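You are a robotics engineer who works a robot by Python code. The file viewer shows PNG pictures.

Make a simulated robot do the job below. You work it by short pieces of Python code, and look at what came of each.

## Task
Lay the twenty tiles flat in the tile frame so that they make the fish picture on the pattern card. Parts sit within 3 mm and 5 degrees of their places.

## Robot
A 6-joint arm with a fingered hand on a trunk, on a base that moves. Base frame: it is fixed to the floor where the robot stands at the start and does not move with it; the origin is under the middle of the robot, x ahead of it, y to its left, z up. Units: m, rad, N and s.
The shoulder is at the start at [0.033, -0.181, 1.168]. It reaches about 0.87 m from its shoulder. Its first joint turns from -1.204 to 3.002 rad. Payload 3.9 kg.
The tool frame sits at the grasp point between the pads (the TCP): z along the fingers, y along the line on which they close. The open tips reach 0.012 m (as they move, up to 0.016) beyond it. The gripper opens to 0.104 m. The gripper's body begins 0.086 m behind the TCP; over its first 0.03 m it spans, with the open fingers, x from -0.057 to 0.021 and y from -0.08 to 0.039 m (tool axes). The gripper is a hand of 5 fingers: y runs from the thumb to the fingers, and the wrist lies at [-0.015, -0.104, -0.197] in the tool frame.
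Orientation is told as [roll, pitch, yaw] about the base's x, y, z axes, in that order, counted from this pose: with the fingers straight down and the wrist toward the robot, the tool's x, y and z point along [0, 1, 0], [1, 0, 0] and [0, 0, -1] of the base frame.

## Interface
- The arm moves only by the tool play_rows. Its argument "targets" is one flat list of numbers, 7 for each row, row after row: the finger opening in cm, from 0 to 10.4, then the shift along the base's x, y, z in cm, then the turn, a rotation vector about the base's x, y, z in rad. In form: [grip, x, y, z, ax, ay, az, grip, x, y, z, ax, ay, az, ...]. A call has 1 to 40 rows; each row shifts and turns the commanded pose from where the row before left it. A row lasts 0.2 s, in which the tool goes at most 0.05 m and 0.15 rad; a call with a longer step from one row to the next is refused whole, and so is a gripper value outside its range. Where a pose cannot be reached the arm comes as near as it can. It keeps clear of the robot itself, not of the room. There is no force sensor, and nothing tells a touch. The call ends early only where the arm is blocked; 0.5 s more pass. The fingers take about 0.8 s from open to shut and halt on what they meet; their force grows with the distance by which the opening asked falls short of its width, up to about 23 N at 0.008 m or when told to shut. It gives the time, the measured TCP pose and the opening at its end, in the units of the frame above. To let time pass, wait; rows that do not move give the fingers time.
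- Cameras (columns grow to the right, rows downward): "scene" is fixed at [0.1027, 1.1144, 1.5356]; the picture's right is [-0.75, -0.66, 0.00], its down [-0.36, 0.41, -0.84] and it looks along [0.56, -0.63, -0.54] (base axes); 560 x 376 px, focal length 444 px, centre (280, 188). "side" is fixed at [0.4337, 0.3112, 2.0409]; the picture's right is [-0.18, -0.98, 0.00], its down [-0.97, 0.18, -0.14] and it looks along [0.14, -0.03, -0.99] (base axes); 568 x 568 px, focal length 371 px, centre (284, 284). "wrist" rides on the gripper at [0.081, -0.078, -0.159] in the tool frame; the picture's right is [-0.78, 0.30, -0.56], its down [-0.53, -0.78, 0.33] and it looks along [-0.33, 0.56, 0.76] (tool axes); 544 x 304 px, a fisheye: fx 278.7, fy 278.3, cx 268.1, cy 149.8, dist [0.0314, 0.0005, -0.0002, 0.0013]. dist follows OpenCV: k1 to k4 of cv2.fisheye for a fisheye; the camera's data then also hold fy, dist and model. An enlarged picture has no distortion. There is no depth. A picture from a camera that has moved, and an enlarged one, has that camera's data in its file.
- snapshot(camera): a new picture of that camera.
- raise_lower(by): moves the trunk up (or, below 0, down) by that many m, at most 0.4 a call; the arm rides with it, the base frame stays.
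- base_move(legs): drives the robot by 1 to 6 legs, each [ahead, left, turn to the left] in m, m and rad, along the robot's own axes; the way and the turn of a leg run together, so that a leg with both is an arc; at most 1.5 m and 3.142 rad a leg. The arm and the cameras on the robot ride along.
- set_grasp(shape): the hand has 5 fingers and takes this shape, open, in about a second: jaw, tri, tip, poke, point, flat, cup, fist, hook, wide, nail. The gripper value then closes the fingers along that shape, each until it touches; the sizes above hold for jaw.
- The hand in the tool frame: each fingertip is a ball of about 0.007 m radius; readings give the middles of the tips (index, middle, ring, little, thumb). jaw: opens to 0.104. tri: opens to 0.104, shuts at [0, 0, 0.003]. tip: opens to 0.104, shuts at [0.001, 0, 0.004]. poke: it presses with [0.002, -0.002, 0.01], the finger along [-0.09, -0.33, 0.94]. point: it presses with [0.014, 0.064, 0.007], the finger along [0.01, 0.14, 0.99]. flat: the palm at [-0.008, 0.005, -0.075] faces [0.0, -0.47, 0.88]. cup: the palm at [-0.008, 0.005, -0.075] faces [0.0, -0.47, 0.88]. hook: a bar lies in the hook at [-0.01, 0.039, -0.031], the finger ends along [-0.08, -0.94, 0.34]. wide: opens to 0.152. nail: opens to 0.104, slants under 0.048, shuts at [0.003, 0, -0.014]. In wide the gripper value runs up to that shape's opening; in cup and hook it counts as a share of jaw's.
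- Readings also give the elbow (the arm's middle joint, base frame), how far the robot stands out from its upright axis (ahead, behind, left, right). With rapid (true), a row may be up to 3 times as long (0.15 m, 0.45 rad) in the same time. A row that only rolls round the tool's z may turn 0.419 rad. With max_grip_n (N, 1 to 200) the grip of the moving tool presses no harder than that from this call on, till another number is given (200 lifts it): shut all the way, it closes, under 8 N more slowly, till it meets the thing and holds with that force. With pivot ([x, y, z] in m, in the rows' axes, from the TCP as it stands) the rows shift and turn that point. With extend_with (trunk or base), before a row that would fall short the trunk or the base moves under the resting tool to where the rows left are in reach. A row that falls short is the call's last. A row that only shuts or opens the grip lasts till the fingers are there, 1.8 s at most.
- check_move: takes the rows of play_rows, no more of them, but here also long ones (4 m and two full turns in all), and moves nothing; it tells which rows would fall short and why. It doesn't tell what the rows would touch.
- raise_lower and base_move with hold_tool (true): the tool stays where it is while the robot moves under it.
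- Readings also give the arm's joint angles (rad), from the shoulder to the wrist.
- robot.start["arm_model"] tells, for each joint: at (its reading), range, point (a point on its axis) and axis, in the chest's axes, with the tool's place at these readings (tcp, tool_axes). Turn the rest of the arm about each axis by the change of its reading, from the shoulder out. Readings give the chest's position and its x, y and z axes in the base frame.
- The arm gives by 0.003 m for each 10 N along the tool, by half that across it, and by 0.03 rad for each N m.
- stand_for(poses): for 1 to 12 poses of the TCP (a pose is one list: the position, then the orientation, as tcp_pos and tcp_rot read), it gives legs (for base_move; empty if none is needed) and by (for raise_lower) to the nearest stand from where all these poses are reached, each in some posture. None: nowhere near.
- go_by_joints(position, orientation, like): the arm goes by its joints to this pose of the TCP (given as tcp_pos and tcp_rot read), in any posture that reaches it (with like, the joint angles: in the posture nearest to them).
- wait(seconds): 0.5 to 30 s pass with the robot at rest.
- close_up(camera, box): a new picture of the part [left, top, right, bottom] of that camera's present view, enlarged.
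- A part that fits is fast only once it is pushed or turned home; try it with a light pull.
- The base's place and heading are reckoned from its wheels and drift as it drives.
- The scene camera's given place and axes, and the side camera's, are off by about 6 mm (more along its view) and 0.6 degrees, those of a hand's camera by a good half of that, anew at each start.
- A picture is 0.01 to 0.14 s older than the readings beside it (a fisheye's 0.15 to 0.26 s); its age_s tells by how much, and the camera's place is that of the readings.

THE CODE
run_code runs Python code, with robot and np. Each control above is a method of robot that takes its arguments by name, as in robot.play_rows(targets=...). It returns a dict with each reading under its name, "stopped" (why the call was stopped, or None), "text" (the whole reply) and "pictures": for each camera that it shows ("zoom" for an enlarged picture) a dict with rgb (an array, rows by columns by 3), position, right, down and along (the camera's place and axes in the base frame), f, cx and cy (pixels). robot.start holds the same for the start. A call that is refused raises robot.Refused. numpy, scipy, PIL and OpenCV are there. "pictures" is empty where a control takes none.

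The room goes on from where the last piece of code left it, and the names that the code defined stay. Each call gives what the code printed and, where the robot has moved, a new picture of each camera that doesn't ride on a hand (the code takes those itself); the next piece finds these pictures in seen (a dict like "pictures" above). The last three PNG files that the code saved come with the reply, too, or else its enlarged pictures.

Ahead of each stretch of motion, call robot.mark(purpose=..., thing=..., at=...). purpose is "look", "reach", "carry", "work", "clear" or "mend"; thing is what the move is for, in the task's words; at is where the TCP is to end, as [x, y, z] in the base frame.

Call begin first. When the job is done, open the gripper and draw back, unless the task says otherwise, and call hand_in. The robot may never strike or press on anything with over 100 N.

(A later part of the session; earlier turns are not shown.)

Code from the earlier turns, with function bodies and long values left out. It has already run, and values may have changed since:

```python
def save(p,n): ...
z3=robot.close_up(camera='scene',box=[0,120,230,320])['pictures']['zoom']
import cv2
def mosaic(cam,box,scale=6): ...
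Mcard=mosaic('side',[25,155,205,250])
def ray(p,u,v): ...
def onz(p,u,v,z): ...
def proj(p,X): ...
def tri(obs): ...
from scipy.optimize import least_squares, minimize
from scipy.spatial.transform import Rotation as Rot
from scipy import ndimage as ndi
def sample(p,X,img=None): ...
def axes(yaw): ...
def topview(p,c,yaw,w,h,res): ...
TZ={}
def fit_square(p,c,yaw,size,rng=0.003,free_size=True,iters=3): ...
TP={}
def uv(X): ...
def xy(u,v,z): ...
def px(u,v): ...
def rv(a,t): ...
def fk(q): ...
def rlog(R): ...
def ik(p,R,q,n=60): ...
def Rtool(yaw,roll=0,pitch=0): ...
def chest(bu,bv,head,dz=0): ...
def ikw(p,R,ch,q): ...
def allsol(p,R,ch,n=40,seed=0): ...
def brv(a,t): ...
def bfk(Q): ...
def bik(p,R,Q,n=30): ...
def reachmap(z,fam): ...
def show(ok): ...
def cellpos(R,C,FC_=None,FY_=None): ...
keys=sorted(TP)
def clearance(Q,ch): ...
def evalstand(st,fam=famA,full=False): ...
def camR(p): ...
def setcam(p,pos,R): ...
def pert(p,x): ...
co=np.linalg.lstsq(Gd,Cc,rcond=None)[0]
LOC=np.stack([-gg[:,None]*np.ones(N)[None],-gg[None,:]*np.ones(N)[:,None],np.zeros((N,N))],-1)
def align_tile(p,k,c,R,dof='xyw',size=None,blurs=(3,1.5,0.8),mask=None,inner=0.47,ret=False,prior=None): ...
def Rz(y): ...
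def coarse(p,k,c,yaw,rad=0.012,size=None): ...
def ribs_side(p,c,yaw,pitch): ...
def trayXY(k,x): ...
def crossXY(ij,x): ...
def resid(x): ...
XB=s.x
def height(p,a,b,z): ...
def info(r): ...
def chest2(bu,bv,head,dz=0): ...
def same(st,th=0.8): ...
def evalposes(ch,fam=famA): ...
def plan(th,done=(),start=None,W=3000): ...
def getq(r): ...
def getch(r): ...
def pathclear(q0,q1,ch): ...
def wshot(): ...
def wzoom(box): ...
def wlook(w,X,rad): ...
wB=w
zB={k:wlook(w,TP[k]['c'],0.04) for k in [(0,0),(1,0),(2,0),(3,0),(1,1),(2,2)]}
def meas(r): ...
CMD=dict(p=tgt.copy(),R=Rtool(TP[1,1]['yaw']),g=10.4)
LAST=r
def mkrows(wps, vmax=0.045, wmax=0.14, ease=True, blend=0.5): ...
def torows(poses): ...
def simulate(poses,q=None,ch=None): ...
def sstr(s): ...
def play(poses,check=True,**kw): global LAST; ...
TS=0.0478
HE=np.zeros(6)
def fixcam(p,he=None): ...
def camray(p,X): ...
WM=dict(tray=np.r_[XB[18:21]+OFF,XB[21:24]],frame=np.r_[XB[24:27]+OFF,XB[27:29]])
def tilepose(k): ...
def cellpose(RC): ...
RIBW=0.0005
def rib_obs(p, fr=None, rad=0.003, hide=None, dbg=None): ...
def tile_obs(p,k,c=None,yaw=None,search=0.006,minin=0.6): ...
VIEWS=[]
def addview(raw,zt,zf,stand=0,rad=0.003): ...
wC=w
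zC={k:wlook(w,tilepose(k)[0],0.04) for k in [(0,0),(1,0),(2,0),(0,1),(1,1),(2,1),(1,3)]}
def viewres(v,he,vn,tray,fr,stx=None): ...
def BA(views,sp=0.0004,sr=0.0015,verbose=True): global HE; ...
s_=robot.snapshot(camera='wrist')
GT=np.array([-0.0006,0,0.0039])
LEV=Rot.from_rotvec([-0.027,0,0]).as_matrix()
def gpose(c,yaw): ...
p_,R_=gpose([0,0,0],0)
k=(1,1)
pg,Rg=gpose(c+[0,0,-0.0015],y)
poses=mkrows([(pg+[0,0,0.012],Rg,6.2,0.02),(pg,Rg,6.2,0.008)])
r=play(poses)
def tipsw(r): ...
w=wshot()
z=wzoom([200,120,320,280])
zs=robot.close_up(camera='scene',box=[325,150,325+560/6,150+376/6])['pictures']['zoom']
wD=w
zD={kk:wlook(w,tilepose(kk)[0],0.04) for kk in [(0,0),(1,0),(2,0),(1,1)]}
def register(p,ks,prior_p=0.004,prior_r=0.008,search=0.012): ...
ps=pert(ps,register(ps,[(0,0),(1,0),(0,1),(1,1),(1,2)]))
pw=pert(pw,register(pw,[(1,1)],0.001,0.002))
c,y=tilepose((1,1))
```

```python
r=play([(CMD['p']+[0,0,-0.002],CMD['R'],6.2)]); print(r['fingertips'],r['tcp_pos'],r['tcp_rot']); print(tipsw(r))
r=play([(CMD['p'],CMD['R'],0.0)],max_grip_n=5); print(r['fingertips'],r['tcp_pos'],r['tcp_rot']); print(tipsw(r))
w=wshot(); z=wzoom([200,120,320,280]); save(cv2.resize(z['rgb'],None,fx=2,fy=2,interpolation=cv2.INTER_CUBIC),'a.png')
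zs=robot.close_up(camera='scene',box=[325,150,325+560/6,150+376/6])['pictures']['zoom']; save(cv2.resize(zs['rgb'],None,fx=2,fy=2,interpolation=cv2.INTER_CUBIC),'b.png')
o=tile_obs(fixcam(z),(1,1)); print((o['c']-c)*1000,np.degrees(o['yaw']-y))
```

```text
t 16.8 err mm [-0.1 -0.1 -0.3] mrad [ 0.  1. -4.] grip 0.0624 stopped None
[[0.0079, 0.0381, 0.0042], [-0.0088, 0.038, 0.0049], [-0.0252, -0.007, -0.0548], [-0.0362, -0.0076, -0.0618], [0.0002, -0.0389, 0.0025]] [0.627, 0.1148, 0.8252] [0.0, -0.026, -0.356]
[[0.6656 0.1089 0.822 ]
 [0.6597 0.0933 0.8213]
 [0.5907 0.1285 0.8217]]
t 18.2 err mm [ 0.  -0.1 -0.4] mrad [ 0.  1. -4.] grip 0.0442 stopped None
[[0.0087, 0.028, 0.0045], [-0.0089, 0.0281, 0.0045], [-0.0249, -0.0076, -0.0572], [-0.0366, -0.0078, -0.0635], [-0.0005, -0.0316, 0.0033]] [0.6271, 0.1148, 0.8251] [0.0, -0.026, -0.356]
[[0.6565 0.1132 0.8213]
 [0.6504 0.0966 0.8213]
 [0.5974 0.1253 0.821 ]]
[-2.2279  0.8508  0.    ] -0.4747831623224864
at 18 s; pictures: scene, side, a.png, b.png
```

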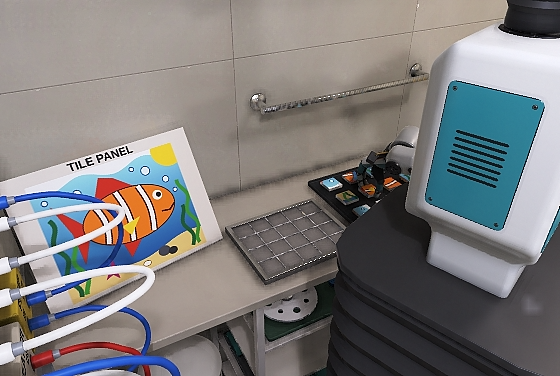

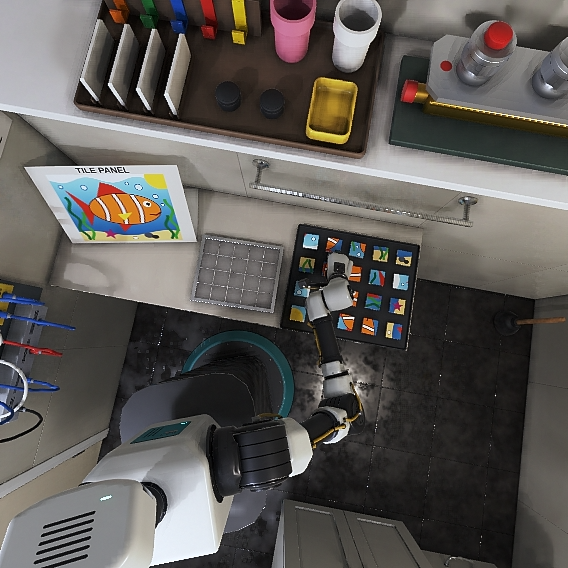

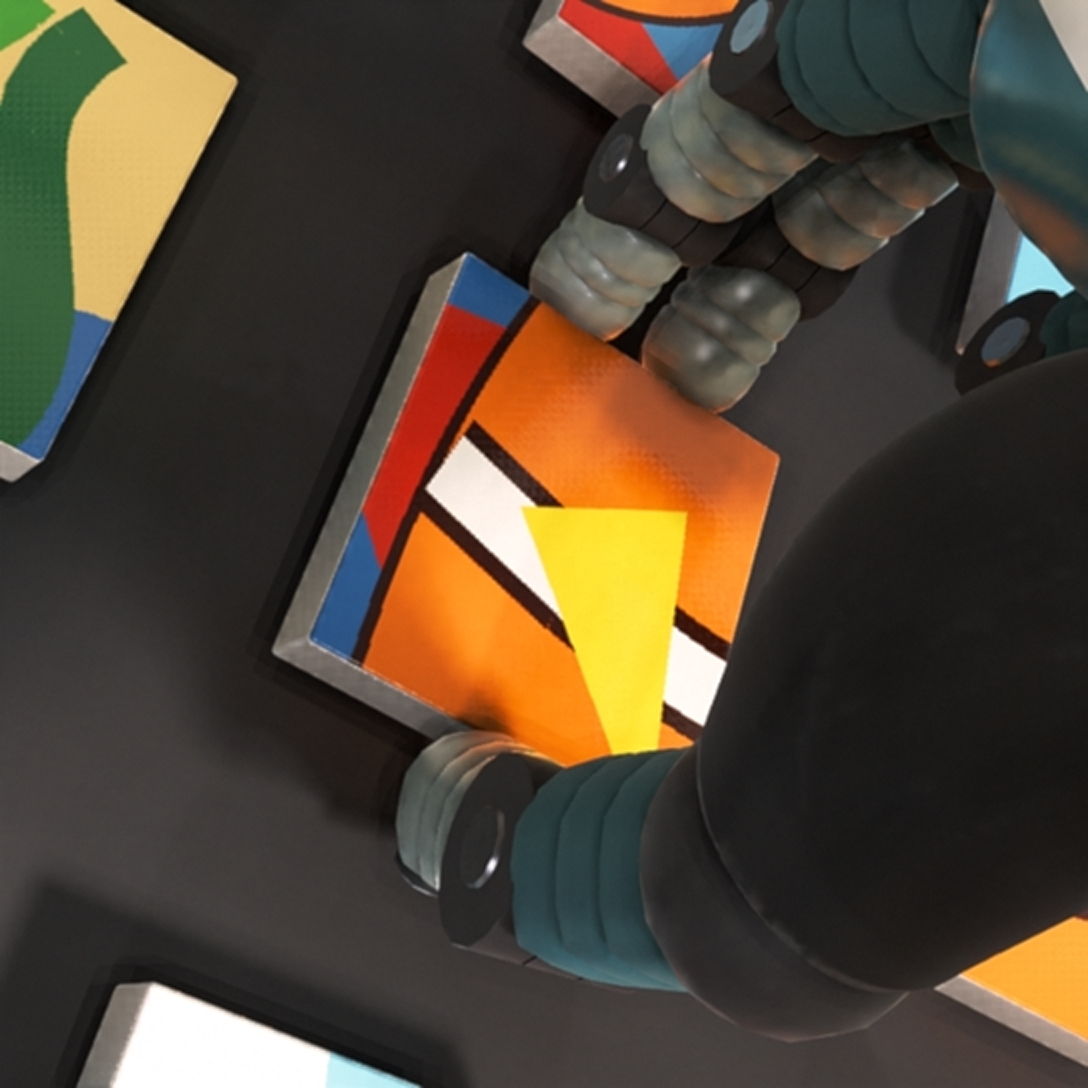

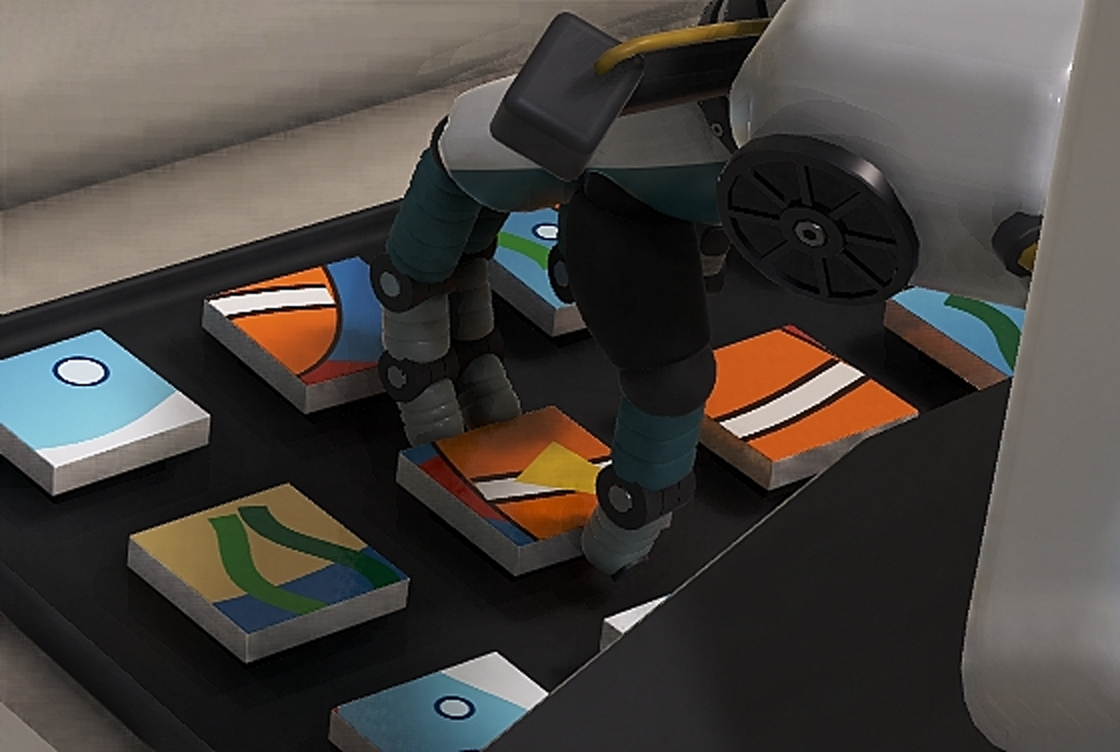

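```python
def zoom2fish(z,w,pts):
    return np.array([proj(w,z['position']+ray(z,u,v)) for u,v in pts])
HM=np.zeros((304*2,544*2),np.uint8)
for poly in ([(398,800),(420,745),(460,728),(520,738),(565,765),(620,752),(700,742),(720,680),(745,600),(800,500),(880,415),(950,375),(1088,350),(1088,1040),(780,1045),(440,945),(398,880)],
             [(528,285),(540,235),(580,195),(590,140),(640,100),(740,0),(1088,0),(1088,350),(955,390),(960,300),(860,290),(790,350),(750,405),(715,415),(640,365),(605,342)]):
    cv2.fillPoly(HM,[np.round(zoom2fish(z,w,np.array(poly)/2)*2).astype(np.int32)],1)
cv2.fillPoly(HM,[np.array([(590,225),(690,195),(740,200),(830,270),(970,400),(1010,385),(1088,410),(1088,608),(820,608),(740,500),(660,515),(600,555),(560,540),(600,420),(650,355),(640,300)],np.int32)],1)
HMh=cv2.dilate(HM,np.ones((9,9),np.uint8))
HMo=HMh.copy()
for poly in ([(460,500),(490,485),(560,478),(600,560),(500,552),(465,535)],[(520,300),(560,245),(600,215),(650,280),(600,330),(565,345)]):
    cv2.fillPoly(HMo,[np.array(poly,np.int32)],1)
HMo=cv2.dilate(HMo,np.ones((7,7),np.uint8))
def inhand(w,X,M=None):
    M=HMh if M is None else M
    u=proj(fixcam(w),X)*2; i=np.clip(u[...,1].astype(int),0,607); j=np.clip(u[...,0].astype(int),0,1087)
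    return M[i,j]>0
def camtool(w):
    # tool pose that goes with this picture's camera pose
    R=camR(w)@RCT.T; return w['position']-R@PCT,R
p_,R_=meas(LAST); RCT=R_.T@camR(w); PCT=R_.T@(w['position']-p_); print(PCT,RCT.T)
def held(w,k,c,R,dof='xyzrpw',z=None):
    z=wlook(w,c,0.037) if z is None else z; p=fixcam(z)
    m=~inhand(w,c+(LOC*TS)@R.T)
    a=align_tile(p,k,c,R,'xyw',mask=m,blurs=(4,2))
    m=~inhand(w,a['c']+(LOC*TS)@a['R'].T)
    a=align_tile(p,k,a['c'],a['R'],dof,mask=m,blurs=(1.5,0.8),inner=0.48,ret=True)
    pt,Rt=camtool(w); a['ct']=Rt.T@(a['c']-pt); a['Rt']=Rt.T@a['R']; a['z']=z
    return a
k=(1,1)
a=held(w,k,o['c'],Rz(o['yaw'])); print(a['ct']*1000,(a['c']-c)*1000,np.degrees(rlog(a['R']@Rz(-y))),a['err'],a['inl'],a['vis'])
a3=held(w,k,o['c'],Rz(o['yaw']),'xyw',a['z']); print(a3['ct']*1000)
H0=a
def target_tile(k,dz):
    c,y=cellpose(TP[k]['cell']); return c+[0,0,TOPZ+dz],Rz(y-TP[k]['q']*np.pi/2+TP[k]['q']*np.pi)
TOPZ=0.008-0.004   # seated tile's top over the ribs' top
ct,Rt_=target_tile(k,0.014)
Rp=Rz(rlog(Rt_@a3['R'].T)[2])@CMD['R']; pp=ct-Rp@a3['ct']
up=CMD['p']+[0,0,0.012]
poses=mkrows([(up,CMD['R'],0,0.01),(up+[0,0,0.018],CMD['R'],0,0.03),(np.r_[pp[:2],up[2]+0.018],Rp,0),(pp,Rp,0,0.015)])
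print(len(poses),sstr(simulate(poses)),pp,np.degrees(rlog(Rp@CMD['R'].T))); print(robot.check_move(targets=torows(poses))['text'])
save(a['img'].clip(0,255),'a.png')
```

```text
[ 0.0812 -0.0773 -0.1593] [[-0.7773  0.2961 -0.5551]
 [-0.5337 -0.7775  0.3327]
 [-0.3331  0.5549  0.7624]]
[-2.0002 -1.5447  2.3476] [-1.7347 -0.06   -1.656 ] [ 0.4293  0.4079 -0.4253] 15.127849396326457 0.6843424350349558 1.0
[-1.2904 -2.2991  0.6714]
17 err 0.000 lim 0.403 clear 0.149 sv 0.109 dq 0.161 [0.645  0.4295 0.8352] [-0.      0.     91.4426]
every row is in reach
fingertips at the last pose, as now bent (base frame): [[0.646, 0.459, 0.832], [0.663, 0.453, 0.832], [0.666, 0.413, 0.892], [0.676, 0.409, 0.899], [0.635, 0.399, 0.831]]
at 18 s; pictures: scene, side, a.png
```

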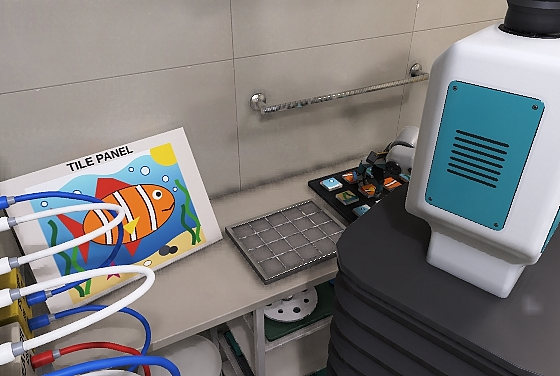

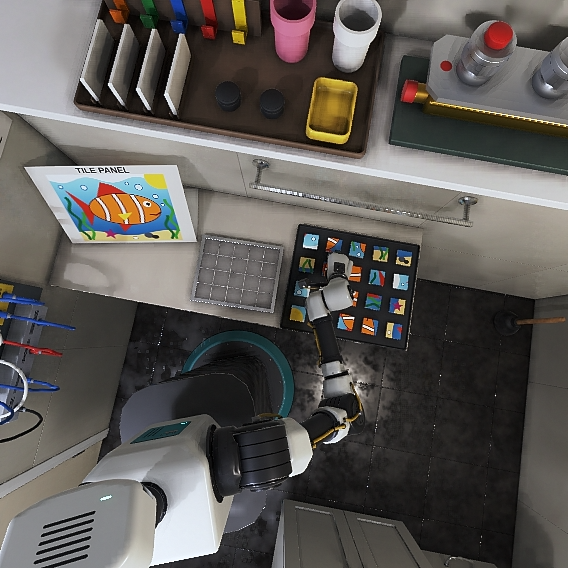

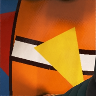

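```python
def outline(p,c,R,w=None,M=None,rng=0.0009,size=None,tiltsig=0.012,iters=3,dbg=False,Rprior=None,cprior=None):
    size=TS if size is None else size
    c=np.array(c,float);R=np.array(R,float); H,W=p['rgb'].shape[:2]; Rprior=np.eye(3) if Rprior is None else Rprior
    img=p['rgb'].astype(np.float32)
    for it in range(iters):
        obs=[]
        for e,(n,t) in enumerate((([1,0,0],[0,1,0]),([0,1,0],[-1,0,0]),([-1,0,0],[0,-1,0]),([0,-1,0],[1,0,0]))):
            n=np.array(n,float);t=np.array(t,float)
            ts=np.linspace(-.45,.45,91)*size; ds=np.arange(-rng-.0003,rng+.00031,0.00004)
            X=c+((size/2+ds)[None,:,None]*n+ts[:,None,None]*t)@R.T
            I=ndi.gaussian_filter(sample(p,X,img),(1.2,2.5,0)); I=np.sqrt(I+10)
            g=np.linalg.norm(np.gradient(I,axis=1),axis=2); X0=X[:,len(ds)//2]; u=proj(p,X0)
            bad=(u<4).any(1)|(u[:,0]>W-4)|(u[:,1]>H-4)
            if w is not None: bad|=inhand(w,X0,M)
            near=(p['position']-c)@(R@n)-size/2>0.004
            for i in range(1,len(ts),2):
                if bad[i]: continue
                gi=g[i]; m=gi[7:-7].max()
                if m<0.08: continue
                pk=[j for j in range(7,len(ds)-7) if gi[j]>=gi[j-1] and gi[j]>gi[j+1] and gi[j]>0.6*m]
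                if not pk: continue
                j=pk[0] if near else pk[-1]
                dj=np.clip(0.5*(gi[j-1]-gi[j+1])/(gi[j-1]-2*gi[j]+gi[j+1]-1e-12),-1,1)
                Xo=c+R@((size/2+ds[j]+dj*0.00004)*n+ts[i]*t); d=Xo-p['position']
                obs.append((*n,*(d/np.linalg.norm(d)),e,near,ts[i]))
        ob=np.array(obs)
        if len(ob)<30: return None
        def res(x):
            cc=c+x[:3]; RR=Rot.from_rotvec(x[3:]).as_matrix()@R
            o=RR.T@(p['position']-cc); d=ob[:,3:6]@RR; P=o+d*(-o[2]/d[:,2])[:,None]
            e=(P*ob[:,:3]).sum(1)-size/2-np.where(ob[:,7]>0,ENEAR,EFAR)
            ex=[] if cprior is None else [(cc[2]-cprior[0])/cprior[1]]
            return np.r_[e/0.00012,(RR[:2,2]-Rprior[:2,2])/tiltsig*3,ex]
        s=least_squares(res,np.zeros(6),loss='soft_l1',x_scale=1e-3)
        c=c+s.x[:3];R=Rot.from_rotvec(s.x[3:]).as_matrix()@R; rng=max(0.0005,rng*0.6)
    e=s.fun[:len(ob)]*0.12
    out=dict(c=c,R=R,n=[int((ob[:,6]==i).sum()) for i in range(4)],med=np.median(np.abs(e)),near=[int(ob[ob[:,6]==i,7].max()) if (ob[:,6]==i).any() else -1 for i in range(4)],off=[round(float(np.median(e[ob[:,6]==i])),2) if (ob[:,6]==i).any() else None for i in range(4)])
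    return out
ENEAR=EFAR=0.0
def viewcam(v,p):
    # camera corrected by this view's own fit
    s=least_squares(lambda x:np.r_[x[:3]/0.0007,x[3:]/0.0015,viewres(v,HE,x,WM['tray'],WM['frame'])],np.zeros(6),loss='soft_l1',x_scale=1e-3); vn=s.x
    R=Rot.from_rotvec(vn[3:]).as_matrix()@v['R']; pos=v['pos']+vn[:3]+np.cross(vn[3:],v['R']@np.array([0,0,-0.05]))
    return fixcam(setcam(p,pos,R)),vn
for v,zz_,ww in ((VIEWS[1],zB,wB),(VIEWS[2],zC,wC),(VIEWS[3],zD,wD)):
    for kk in [(0,0),(1,0),(2,0),(1,1)]:
        if kk==(1,1) and v is VIEWS[1]: continue
        p,_=viewcam(v,zz_[kk]); c_,y_=tilepose(kk)
        o=outline(p,c_,Rz(y_),ww,HMo); a=align_tile(p,kk,c_,Rz(y_),'xyzw',mask=~inhand(ww,c_+(LOC*TS)@Rz(y_).T,HMo),blurs=(1.5,.8))
        print(kk,'outline',np.round((o['c']-c_)*1000,2),np.round(np.degrees(rlog(o['R']@Rz(-y_))),2),o['n'],o['near'],o['off'],round(o['med'],2),'| tex',np.round((a['c']-c_)*1000,2),np.round(np.degrees(rlog(a['R']@Rz(-y_))[2]),2))
```

```text
(0, 0) outline [-0.43  0.39  0.18] [-0.18 -0.13 -0.11] [45, 45, 30, 8] [0, 1, 1, 0] [0.0, 0.0, -0.01, -0.0] 0.03 | tex [ 0.44 -0.46 -0.63] 0.37
(1, 0) outline [ 1.62 -1.23 -2.4 ] [-0.17 -0.05  0.64] [21, 45, 34, 0] [0, 1, 1, -1] [0.0, -0.0, -0.02, None] 0.04 | tex [ 1.25 -1.37 -2.43] 0.24
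(2, 0) outline [-0.23 -0.02  0.42] [ 0.31 -0.76  0.16] [45, 45, 32, 24] [0, 1, 1, 0] [0.0, -0.0, 0.01, -0.01] 0.01 | tex [-0.11  0.09  0.4 ] 0.01
(0, 0) outline [-0.82  0.31  0.97] [0.12 0.09 0.05] [45, 45, 45, 45] [0, 0, 1, 0] [-0.0, -0.0, -0.01, 0.0] 0.01 | tex [ 0.16 -0.11 -0.14] 0.4
(1, 0) outline [-0.29  0.09  0.99] [0.18 0.55 0.11] [45, 45, 45, 45] [0, 0, 1, 0] [-0.0, 0.01, -0.01, 0.01] 0.01 | tex [-0.08  0.07  0.29] -0.05
(2, 0) outline [ 0.04 -0.06  1.13] [-0.01 -0.09 -0.06] [45, 45, 45, 45] [0, 0, 0, 0] [-0.0, 0.01, -0.01, 0.01] 0.01 | tex [-0.09  0.02  0.25] -0.03
(1, 1) outline [ 0.46 -0.5  -0.9 ] [-0.28  0.71 -0.25] [45, 45, 29, 28] [0, 1, 1, 0] [-0.0, 0.01, -0.08, 0.01] 0.02 | tex [-0.04  0.05  0.08] 0.17
(0, 0) outline [-0.55  0.16  0.23] [0.1  0.05 0.04] [45, 45, 45, 45] [0, 0, 1, 0] [0.0, 0.0, 0.02, 0.0] 0.01 | tex [ 0.39 -0.32 -0.56] 0.39
(1, 0) outline [-0.29  0.03  0.87] [0.19 0.55 0.07] [45, 45, 45, 45] [0, 0, 1, 0] [-0.0, 0.0, -0.0, 0.0] 0.01 | tex [ 0.03 -0.05  0.09] -0.07
(2, 0) outline [ 0.11 -0.06  1.18] [ 0.06 -0.02 -0.1 ] [45, 45, 45, 45] [0, 0, 0, 0] [-0.0, 0.01, -0.0, 0.01] 0.01 | tex [-0.    0.01  0.45] -0.03
(1, 1) outline [ 0.59 -0.75 -0.96] [-0.74 -0.03  0.1 ] [5, 45, 18, 13] [0, 1, 1, 0] [-0.01, -0.0, -0.08, 0.0] 0.01 | tex [-0.05 -0.1  -0.01] 0.03
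at 18 s; pictures: none, as the robot has not moved
```

```python
EFAR=0.00014;ENEAR=-0.00018
wE=w; zE={kk:wlook(w,tilepose(kk)[0],0.04) for kk in [(0,0),(1,0),(2,0),(0,1)]}
vE=addview(wE,zE,[]); p,vn=viewcam(vE,H0['z']); print(vn*1000)
pr=fixcam(H0['z']); 
o=outline(pr,H0['c'],Rz(y),wE); 
def tocam(p,c,R): Rc=camR(p); return Rc.T@(c-p['position']),Rc.T@R
def fromcam(p,c,R): Rc=camR(p); return p['position']+Rc@c,Rc@R
cc,RR=fromcam(p,*tocam(pr,o['c'],o['R'])); print('outline',(cc-c)*1000,np.degrees(rlog(RR@Rz(-y))),o['n'],o['off'])
cc,RR=fromcam(p,*tocam(pr,H0['c'],H0['R'])); print('tex',(cc-c)*1000,np.degrees(rlog(RR@Rz(-y))))
robot.mark(purpose='carry',thing='tile with the yellow fin',at=[float(v) for v in pp-[0,0,0.012]])
r=play(poses); print(r['fingertips'])
w=wshot(); z=wzoom([170,110,340,290]); save(cv2.resize(z['rgb'],None,fx=2,fy=2,interpolation=cv2.INTER_CUBIC),'a.png')
save(cv2.resize(w['rgb'],None,fx=2,fy=2,interpolation=cv2.INTER_CUBIC),'b.png')
zs=robot.close_up(camera='scene',box=[245,195,245+560/6,195+376/6])['pictures']['zoom']; save(cv2.resize(zs['rgb'],None,fx=2,fy=2,interpolation=cv2.INTER_CUBIC),'c.png')
```

```text
[((0, 0), array([-0.9,  0.1]), np.float64(0.88)), ((1, 0), array([-0.4, -0.2]), np.float64(1.0)), ((2, 0), array([ 0.3, -0.4]), np.float64(0.98)), ((0, 1), array([-1.1,  1. ]), np.float64(0.83))] 0 [np.float64(0.0), np.float64(0.0)]
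[-0.2955  0.5124  1.326  -0.8511 -0.0802  0.1557]
outline [-2.2128  0.9499  0.4041] [ 0.4082 -0.2353 -0.3262] [10, 45, 15, 11] [0.01, -0.0, 0.05, -0.01]
tex [-2.0079  0.3523 -0.2596] [ 0.3805  0.4032 -0.4165]
t 22.8 err mm [0.2 0.5 0.2] mrad [ 3. -2. -0.] grip 0.0429 stopped None
[[0.0088, 0.0277, 0.0037], [-0.0089, 0.0269, 0.0044], [-0.0247, -0.0049, -0.0641], [-0.0371, -0.0057, -0.0688], [0.0013, -0.0321, 0.0034]]
at 23 s; pictures: scene, side, a.png, b.png, c.png
```

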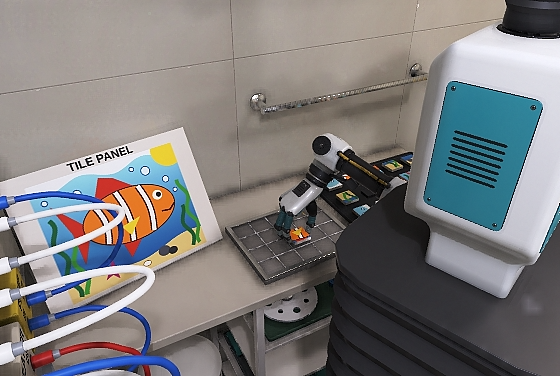

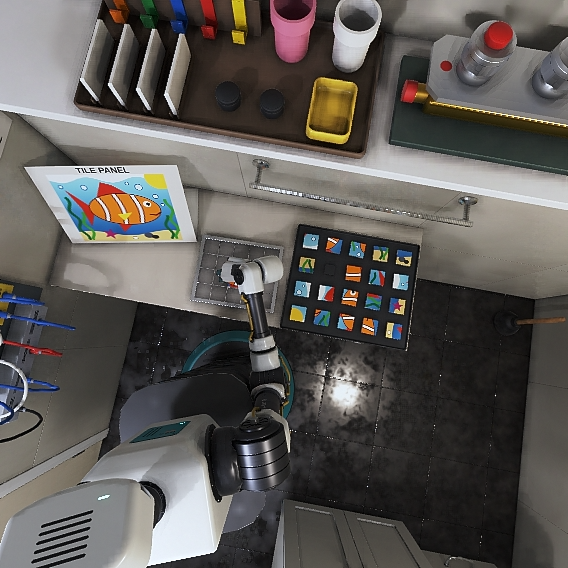

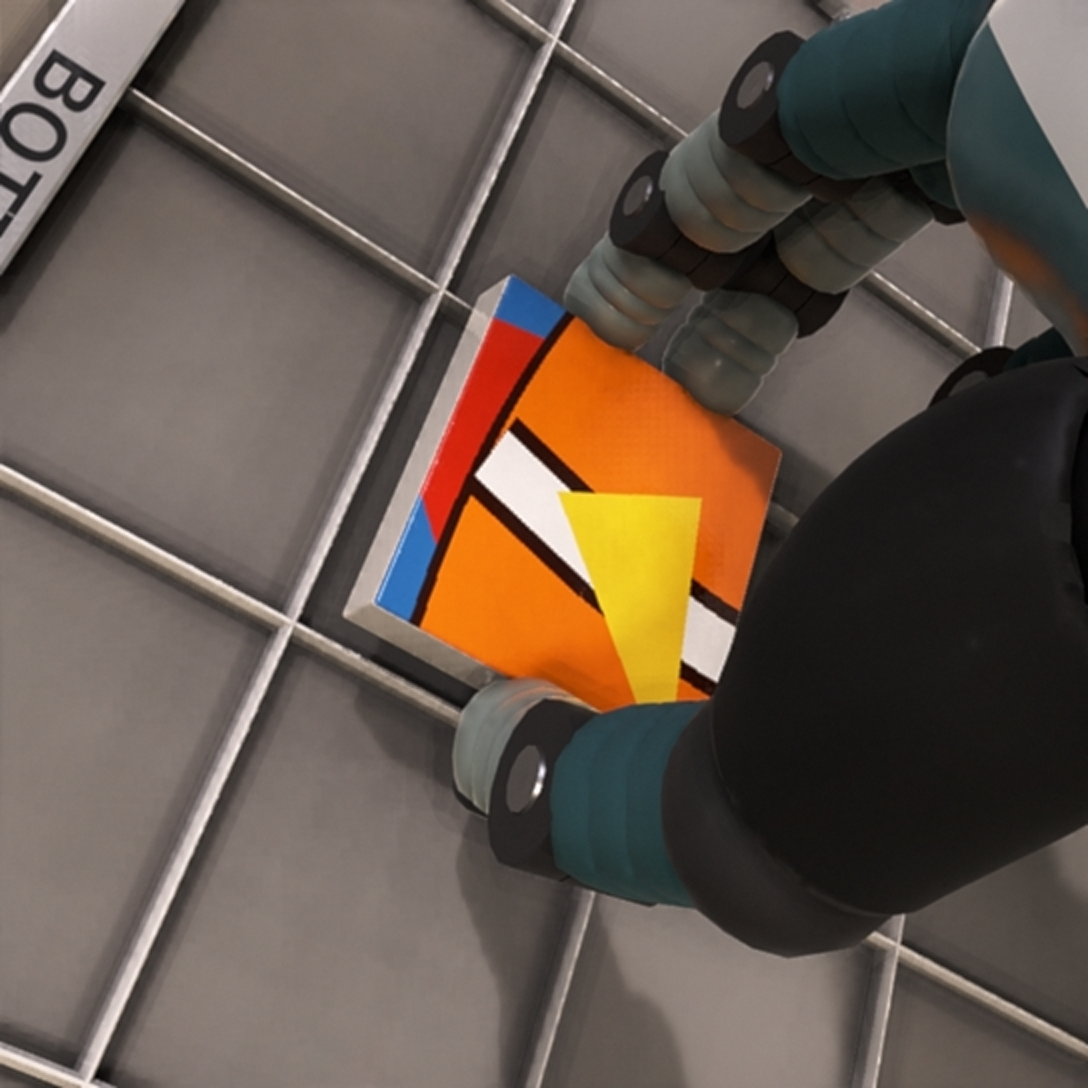

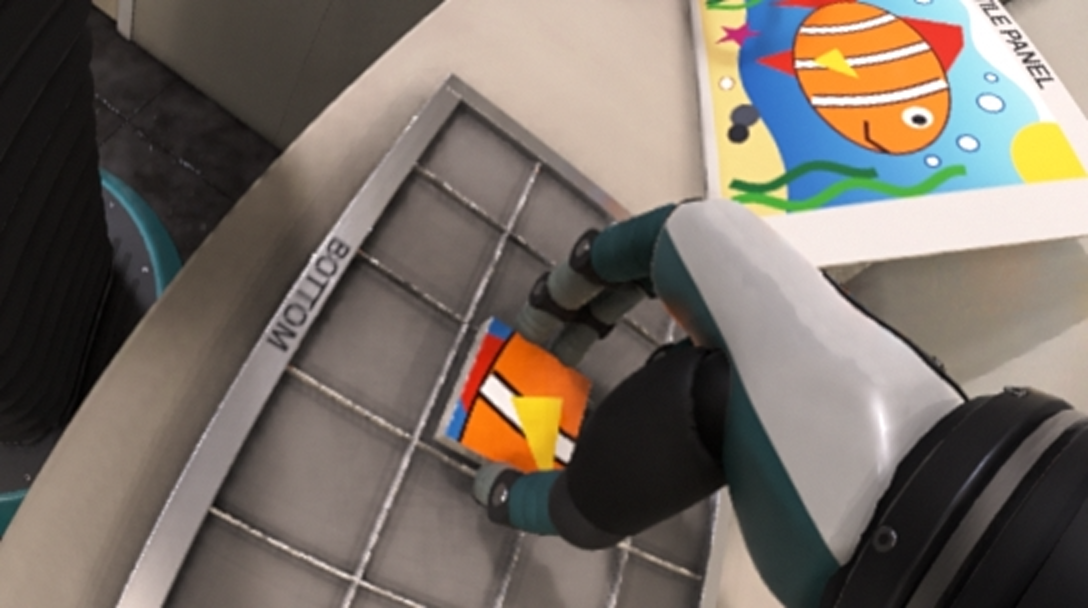

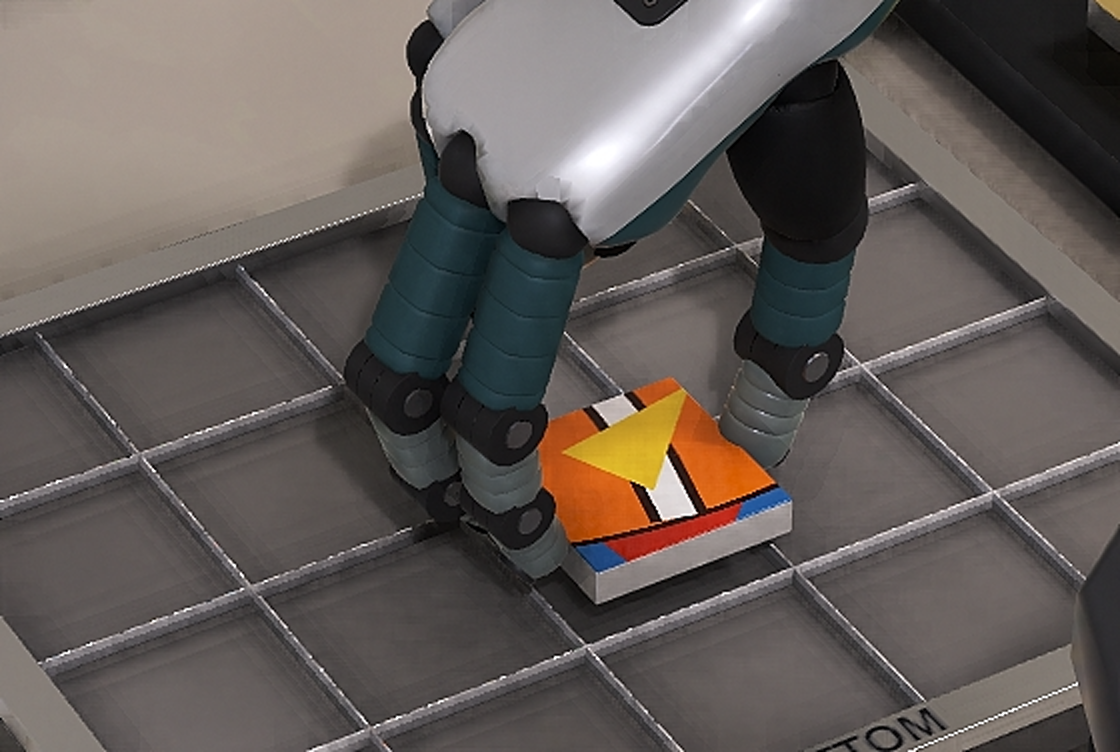

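```python
CARD=[tri([(pert(Mcard,XB[:6]),*a),(pert(z3,XB[6:12]),*b)]) for a,b in (((912,62),(343,14)),((1031,521),(418,222)),((286,530),(97,365)))]
print([(uv(X),round(e[0],4)) for X,e in CARD]); CARD=[X for X,e in CARD]
PLACED={}
def frameview(w,tile=None,near=None,M=None):
    # ribs (and laid tiles) seen in this hand picture
    x=WM['frame']; near=x[:3] if near is None else near
    cam=fixcam(w)['position']
    def hide(X,cells):
        if inhand(w,X[None]+np.array([[0,0,0],[.005,0,0],[-.005,0,0],[0,.005,0],[0,-.005,0]]),M).any(): return True
        if any(c in PLACED for c in cells): return True
        if np.linalg.norm(X-cam)>0.27: return True
        if tile is not None:
            c,R=tile
            for dz in (0,-0.004,-0.008):
                P=X+(cam-X)*(c[2]+dz-X[2])/(cam[2]-X[2])
                if np.abs((R.T@(P-c))[:2]).max()<0.031: return True
        return False
    v=dict(pos=w['position'],R=camR(w),tiles=[],ribs=[],laid=[],stand=STAND)
    seen_={}
    for box in ([110,20,260,170],[110,154,260,304],[230,20,380,170],[230,154,380,304],[0,20,140,170],[0,154,140,304]):
        if not any(box[0]<u<box[2] and box[1]<vv<box[3] for u,vv in proj(w,np.array([cellpose((R,C))[0] for R in range(4) for C in range(5)]))): continue
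        for o in rib_obs(fixcam(wzoom(box)),hide=hide,rad=RIBRAD): seen_[(o['ax'],round(o['idx'],2),round(o['al'],2))]=o
    v['ribs']=list(seen_.values())
    return v
STAND=0;RIBRAD=0.003
def heldpose(w,k,ct,Rt):
    pt,Rtl=camtool(w); a=held(w,k,pt+Rtl@ct,Rtl@Rt); p=fixcam(a['z'])
    o=outline(p,a['c'],a['R'],w,tiltsig=0.03)
    return a,o
a,o=heldpose(w,k,H0['ct'],H0['Rt'])
vF=frameview(w,(a['c'],a['R'])); print(len(vF['ribs']),[round(np.median([q['d'] for q in vF['ribs'] if q['ax']==ax])*1000,2) for ax in (0,1)])
VIEWS.append(vF); BA(VIEWS,sp=0.0007)
a,o=heldpose(w,k,H0['ct'],H0['Rt'])
p,vn=viewcam(vF,a['z']); pr=fixcam(a['z']); ct,Rt_=target_tile(k,0); Rf=Rz(WM['frame'][3])
for nm,m in (('tex',a),('out',o)):
    cc,RR=fromcam(p,*tocam(pr,m['c'],m['R'])); print(nm,Rf.T@(cc-ct)*1000,np.degrees(Rf.T@rlog(RR@Rt_.T)))
print(o['n'],o['off'],a['ct']*1000,H0['ct']*1000)
# the scene camera, registered on the ribs
ps=pert(zs,XB[6:12]); ps=setcam(ps,ps['position']+WM['frame'][:3]-XB[24:27],camR(ps))
ro=rib_obs(ps,rad=0.002); print(len(ro),[round(np.median([q['d'] for q in ro if q['ax']==ax])*1000,2) for ax in (0,1)])
b=align_tile(ps,k,cc,RR,'xyw'); print('scene',Rf.T@(b['c']-ct)*1000,np.degrees(Rf.T@rlog(b['R']@Rt_.T)),b['inl'])
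save(np.hstack([a['img'],b.get('img',a['img'])]).clip(0,255),'a.png')
```

```text
[(array([0.717 , 0.805 , 1.0645]), np.float64(0.0003)), (array([0.5698, 0.778 , 0.8055]), np.float64(0.0007)), (array([0.4923, 1.1864, 0.8178]), np.float64(0.0042))]
28 [np.float64(1.0), np.float64(0.58)]
HE [-0.0307  0.244  -0.2742  0.5693 -0.4823  2.8969] +- [1.5384 1.0694 1.9261 2.171  1.7651 3.0211]
tray [ 0.5615  0.0549  0.8238 -0.3592  0.0821  0.0791] [1.1068 0.9103 2.6088 3.8564 0.2142 0.2166]
frame [ 0.6698  0.4197  0.8159 -0.3341  0.051 ] pitch 50.981237192496934 [0.8938 0.9199 2.6131 3.82   0.1328]
  view 0 [ 0.2 -0.1  0.4 -0.6 -0.7 -0.3] rms 0.30 med 0.20 17
  view 1 [-0.4 -0.8 -0.7  0.3  0.8 -0.5] rms 0.25 med 0.09 123
  view 2 [ 0.2 -0.1 -1.2  1.   0.5  1. ] rms 0.57 med 0.26 20
  view 3 [ 0.2  0.7  0.1  0.5 -0.4 -0.3] rms 0.51 med 0.33 8
  view 4 [-0.2  0.4  0.8 -0.7 -0.   0.2] rms 0.52 med 0.43 8
  view 5 [-0.  -0.   0.1  0.5 -0.1 -0.2] rms 0.10 med 0.05 28
tex [ 1.4689 -0.2203 12.029 ] [-0.0839 -0.9953 -0.094 ]
out [ 0.3361 -1.7371 14.8751] [-1.3266  0.4351  0.4995]
[9, 45, 16, 10] [-0.0, 0.01, -0.01, 0.01] [-0.4941 -0.2041  2.9761] [-2.0002 -1.5447  2.3476]
59 [np.float64(-0.23), np.float64(0.92)]
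scene [-1.7936  0.0732 14.8491] [-1.3295  0.4262 -0.2691] 0.8058024691358024
at 23 s; pictures: a.png
```

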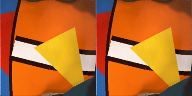

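```python
def regribs(p,hide=None,prior_p=0.003,prior_r=0.002,rad=0.002):
    for it in range(2):
        ro=rib_obs(p,rad=rad,hide=hide); A=np.array([[q['ax'],q['idx'],q['sg'],*q['ray']] for q in ro]); fr=WM['frame']; f,l=axes(fr[3])
        def res(x):
            q=pert(p,x); d=A[:,3:]@camR(q).T; P=q['position']+d*((fr[2]-q['position'][2])/d[:,2])[:,None]
            e=np.where(A[:,0]==0,(P-fr[:3])@f,(P-fr[:3])@l)-A[:,1]*fr[4]-A[:,2]*RIBW
            return np.r_[x[:3]/prior_p,x[3:]/prior_r,e/0.0001]
        s=least_squares(res,np.zeros(6),loss='soft_l1',x_scale=1e-3); p=pert(p,s.x); rad=0.001
    print('regribs',len(A),'med mm',np.median(np.abs(s.fun[6:]))*0.1)
    return p
ps=regribs(ps)
b=align_tile(ps,k,cc,RR,'xyw')
cw,_=fromcam(p,*tocam(pr,a['c'],a['R'])); co_,_=fromcam(p,*tocam(pr,o['c'],o['R']))
for q in (cw,co_):
    X,e=tri([(p,*proj(p,q)),(ps,*proj(ps,b['c']))]); print(Rf.T@(X-ct)*1000,np.array(e)*1000)
def drawsq(img,p,c,R,col,sc=2,size=0.048):
    P=c+np.array([[1,1,0],[1,-1,0],[-1,-1,0],[-1,1,0]])*size/2@R.T; u=(proj(p,P)*sc-0.5)*16
    cv2.polylines(img,[u.astype(np.int32)],True,col,1,cv2.LINE_AA,4)
im=cv2.resize(a['z']['rgb'],None,fx=2,fy=2,interpolation=cv2.INTER_CUBIC)
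drawsq(im,pr,a['c'],a['R'],(0,255,0)); drawsq(im,pr,o['c'],o['R'],(0,255,255)); save(im,'a.png')
```

```text
regribs 59 med mm 0.026133653906051504
[ 0.0422 -1.4804 13.9001] [0.4516 0.4516]
[ 0.2877 -1.5436 13.8154] [0.5677 0.5677]
at 23 s; pictures: a.png
```

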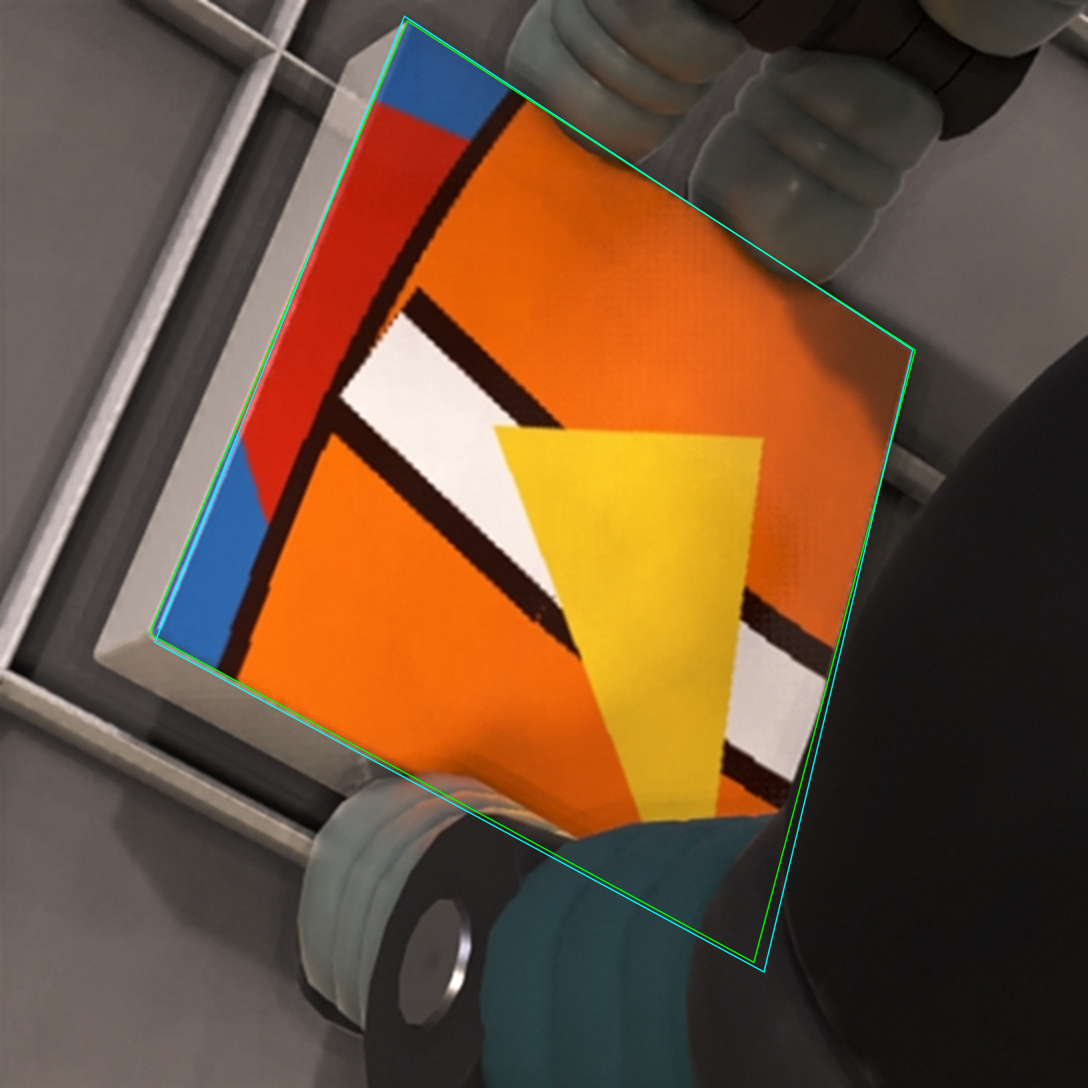

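```python
def edge_model(p,c,R,w=None,M=None,size=None,lim=0.0228,sig=2.0):
    size=TS if size is None else size
    res=0.0001; n=480; g=(np.arange(n)+.5-n/2)*res
    L=np.stack([g[:,None]*np.ones(n)[None],g[None,:]*np.ones(n)[:,None],np.zeros((n,n))],-1)
    X=c+L@R.T; u=(proj(p,X)-0.5).astype(np.float32)
    I=cv2.remap(p['rgb'].astype(np.float32),u[...,0],u[...,1],cv2.INTER_CUBIC).clip(0,255)
    gx=np.stack([ndi.gaussian_filter(I[...,k],sig,order=(1,0)) for k in range(3)],-1); gy=np.stack([ndi.gaussian_filter(I[...,k],sig,order=(0,1)) for k in range(3)],-1)
    a=ndi.gaussian_filter((gx*gx).sum(-1),2);b=ndi.gaussian_filter((gx*gy).sum(-1),2);d=ndi.gaussian_filter((gy*gy).sum(-1),2)
    th=0.5*np.arctan2(2*b,a-d); coh=np.hypot(2*b,a-d)/(a+d+1e-9); nx,ny=np.cos(th),np.sin(th)
    G=gx*nx[...,None]+gy*ny[...,None]; m=np.linalg.norm(G,axis=-1)
    ii,jj=np.mgrid[0:n,0:n]
    mp=ndi.map_coordinates(m,[ii+nx,jj+ny],order=1); mm=ndi.map_coordinates(m,[ii-nx,jj-ny],order=1)
    ok=(m>mp)&(m>=mm)&(m>22/sig/2.5)&(coh>0.9)&(np.abs(L[...,0])<lim)&(np.abs(L[...,1])<lim)&(m>0.45*ndi.maximum_filter(m,21))
    ok&=(u[...,0]>4)&(u[...,1]>4)&(u[...,0]<p['rgb'].shape[1]-5)&(u[...,1]<p['rgb'].shape[0]-5)
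    dj=0.5*(mm-mp)/(mm-2*m+mp-1e-9)
    P=L[ok]+np.c_[nx[ok],ny[ok],np.zeros(ok.sum())]*(dj[ok]*res)[:,None]; Nn=np.c_[nx[ok],ny[ok],np.zeros(ok.sum())]; Cg=G[ok]/m[ok][:,None]
    s=np.arange(len(P))[::3]; P,Nn,Cg=P[s],Nn[s],Cg[s]
    if w is not None:
        k_=~inhand(w,c+P@R.T,M); P,Nn,Cg=P[k_],Nn[k_],Cg[k_]
    return dict(P=P,N=Nn,C=Cg)
def edge_obs(p,E,c,R,w,M,rng):
    P,Nn,Cg=E['P'],E['N'],E['C']; H,W=p['rgb'].shape[:2]
    X0=c+P@R.T; u=proj(p,X0); k_=(u>5).all(1)&(u[:,0]<W-5)&(u[:,1]<H-5)
    if w is not None: k_&=~inhand(w,X0,M)
    P,Nn,Cg=P[k_],Nn[k_],Cg[k_]
    if len(P)<5: return np.zeros((0,3)),np.zeros((0,3)),np.zeros((0,3))
    ds=np.arange(-rng-0.0005,rng+0.00051,0.00005); T=np.c_[-Nn[:,1],Nn[:,0],Nn[:,2]]
    I=sum(sample(p,c+(P[:,None]+ds[None,:,None]*Nn[:,None]+o*T[:,None])@R.T) for o in(-.0002,0,.0002))/3
    G=ndi.gaussian_filter1d(I,4,axis=1,order=1); m=np.linalg.norm(G,axis=2); cs_=(G*Cg[:,None]).sum(2)/(m+1e-9)
    pk=np.zeros(m.shape,bool); pk[:,10:-10]=(m[:,10:-10]>=m[:,9:-11])&(m[:,10:-10]>m[:,11:-9])
    sc_=np.where(pk&(cs_>0.75),m*np.exp(-0.5*(ds/rng)**2),0); j=sc_.argmax(1); i=np.arange(len(P)); ok=sc_[i,j]>0.6
    i,j=i[ok],j[ok]; dj=0.5*(m[i,j-1]-m[i,j+1])/(m[i,j-1]-2*m[i,j]+m[i,j+1]-1e-9)
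    D=c+(P[i]+(ds[j]+dj*0.00005)[:,None]*Nn[i])@R.T-p['position']
    return P[i],Nn[i],D/np.linalg.norm(D,axis=1)[:,None]
def edge_fit(p,E,c,R,w=None,M=None,rngs=(0.0012,0.0006,0.0004),tilt=0.03,zpri=None,Rprior=None):
    c=np.array(c,float);R=np.array(R,float);Rprior=np.eye(3) if Rprior is None else Rprior
    for rng in rngs:
        P,Nn,D=edge_obs(p,E,c,R,w,M,rng)
        if len(P)<20: return None
        def res(x):
            cc=c+x[:3]; RR=Rot.from_rotvec(x[3:]).as_matrix()@R
            o=RR.T@(p['position']-cc); d=D@RR; Q=o+d*(-o[2]/d[:,2])[:,None]
            e=((Q-P)*Nn).sum(1)/0.00006; e=np.sign(e)*np.sqrt(np.log1p(e*e))*0.3
            return np.r_[e,(RR[:2,2]-Rprior[:2,2])/tilt,[] if zpri is None else [(cc[2]-zpri[0])/zpri[1]]]
        s=least_squares(res,np.zeros(6),x_scale=1e-3); c=c+s.x[:3];R=Rot.from_rotvec(s.x[3:]).as_matrix()@R
    o=R.T@(p['position']-c); d=D@R; Q=o+d*(-o[2]/d[:,2])[:,None]; e=((Q-P)*Nn).sum(1)
    sg=np.sqrt(np.diag(np.linalg.inv(s.jac.T@s.jac)))
    return dict(c=c,R=R,n=len(P),med=np.median(np.abs(e))*1000,sig=sg*1000)
ES={kk:edge_model(TZ[kk],TP[kk]['cg'],Rz(TP[kk]['dyaw']+np.arctan2(-co[1,1]-2*co[3,1]-3*co[4,1],-co[1,0]-2*co[3,0]-3*co[4,0])),sig=3.0,lim=0.0222) for kk in keys}
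print({kk:len(ES[kk]['P']) for kk in keys})
def rep(nm,m,p,pr,c0,R0):
    cc,RR=fromcam(p,*tocam(pr,m['c'],m['R'])); print(nm,np.round(Rf.T@(cc-c0)*1000,2),np.round(np.degrees(Rf.T@rlog(RR@R0.T)),2),m['n'],np.round(m['med'],3),np.round(m.get('sig',0),2)); return cc,RR
for v,zz_,ww in ((VIEWS[2],zC,wC),(VIEWS[3],zD,wD)):
    for kk in [(0,0),(1,0),(2,0),(1,1)]:
        q,_=viewcam(v,zz_[kk]); c_,y_=tilepose(kk); rep(kk,edge_fit(q,ES[kk],c_,Rz(y_),ww,HMo),q,q,c_,Rz(y_))
# at the grasp
q,_=viewcam(vE,H0['z']); qr=fixcam(H0['z']); c_,y_=tilepose(k); pt,Rtl=camtool(wE)
g0=edge_fit(qr,ES[k],pt+Rtl@H0['ct'],Rtl@H0['Rt'],wE); rep('grasp',g0,q,qr,c_,Rz(y_))
g1=edge_fit(qr,ES[k],g0['c'],g0['R'],wE,tilt=0.002); rep('grasp level',g1,q,qr,c_,Rz(y_))
EW=edge_model(qr,g1['c'],g1['R'],wE)
rep('hover side-model',edge_fit(pr,ES[k],a['c'],a['R'],w),p,pr,ct,Rt_)
h=edge_fit(pr,EW,a['c'],a['R'],w); rep('hover wrist-model',h,p,pr,ct,Rt_)
print(Rtl.T@(g1['c']-pt)*1000); pt,Rtl=camtool(w); print(Rtl.T@(h['c']-pt)*1000)
save(im[:8,:8],'a.png')
```

```text
{(0, 0): 493, (0, 1): 835, (0, 2): 939, (0, 3): 659, (0, 4): 457, (1, 0): 760, (1, 1): 881, (1, 2): 677, (1, 3): 566, (1, 4): 423, (2, 0): 730, (2, 1): 367, (2, 2): 1046, (2, 3): 866, (2, 4): 493, (3, 0): 245, (3, 1): 841, (3, 2): 942, (3, 3): 878, (3, 4): 566}
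(0, 0) [-0.17 -0.    0.26] [-0.03 -0.1   0.25] 493 0.034 [0.33 0.14 0.44 4.05 4.31 5.13]
(1, 0) [-0.1   0.04  0.24] [-0.15  0.07 -0.01] 760 0.027 [0.07 0.03 0.19 4.96 4.01 0.98]
(2, 0) [-0.08 -0.01  0.52] [-0.49 -0.48 -0.04] 730 0.033 [ 0.02  0.02  0.21 14.19 16.1   1.25]
(1, 1) [ 0.01  0.02 -0.09] [-0.42  0.2  -0.05] 763 0.035 [0.07 0.13 0.27 3.05 3.92 1.31]
(0, 0) [ 0.14 -0.06 -0.2 ] [0.   0.08 0.15] 493 0.03 [0.33 0.14 0.35 3.15 3.28 5.12]
(1, 0) [-0.07 -0.02  0.41] [-0.17  0.29 -0.07] 760 0.027 [0.08 0.03 0.15 3.76 3.08 0.98]
(2, 0) [-0.01  0.02  0.71] [-0.25 -0.19 -0.09] 730 0.035 [ 0.02  0.02  0.15 12.06 12.95  1.19]
(1, 1) [-0.12  0.01  0.24] [-0.29  0.32 -0.13] 825 0.034 [0.07 0.12 0.2  2.29 2.78 1.31]
grasp [-2.32 -0.01  0.42] [ 0.24 -0.02 -0.32] 808 0.033 [0.07 0.13 0.21 2.32 2.85 1.31]
grasp level [-2.23 -0.09  0.26] [ 0.05 -0.02 -0.38] 809 0.033 [0.06 0.1  0.17 1.52 1.62 1.05]
hover side-model [ 0.85 -0.95 13.39] [-0.37 -0.64 -0.06] 815 0.034 [0.12 0.07 0.2  2.77 2.3  1.31]
hover wrist-model [ 0.93 -0.86 13.24] [-0.39 -0.84 -0.13] 814 0.007 [0.1  0.06 0.16 2.24 1.8  1.03]
[-0.3935 -1.384   1.8113]
[ 0.0505 -0.8044  1.7471]
at 23 s; pictures: a.png
```

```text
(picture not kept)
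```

```python
zr=wzoom([170,150,260,240]); q,_=viewcam(vF,zr); fr=WM['frame']; f,l=axes(fr[3])
X=fr[:3]+f*(-1)*fr[4]+l*(-0.5)*fr[4]
tv=topview(q,X,fr[3],0.024,0.024,0.00003)
for d in(-0.0005,0.0005):
    j=int(400+d/0.00003); tv[j,::6]=(0,255,0); tv[::6,j]=(0,255,0)
save(tv,'a.png')
```

```text
at 23 s; pictures: a.png
```

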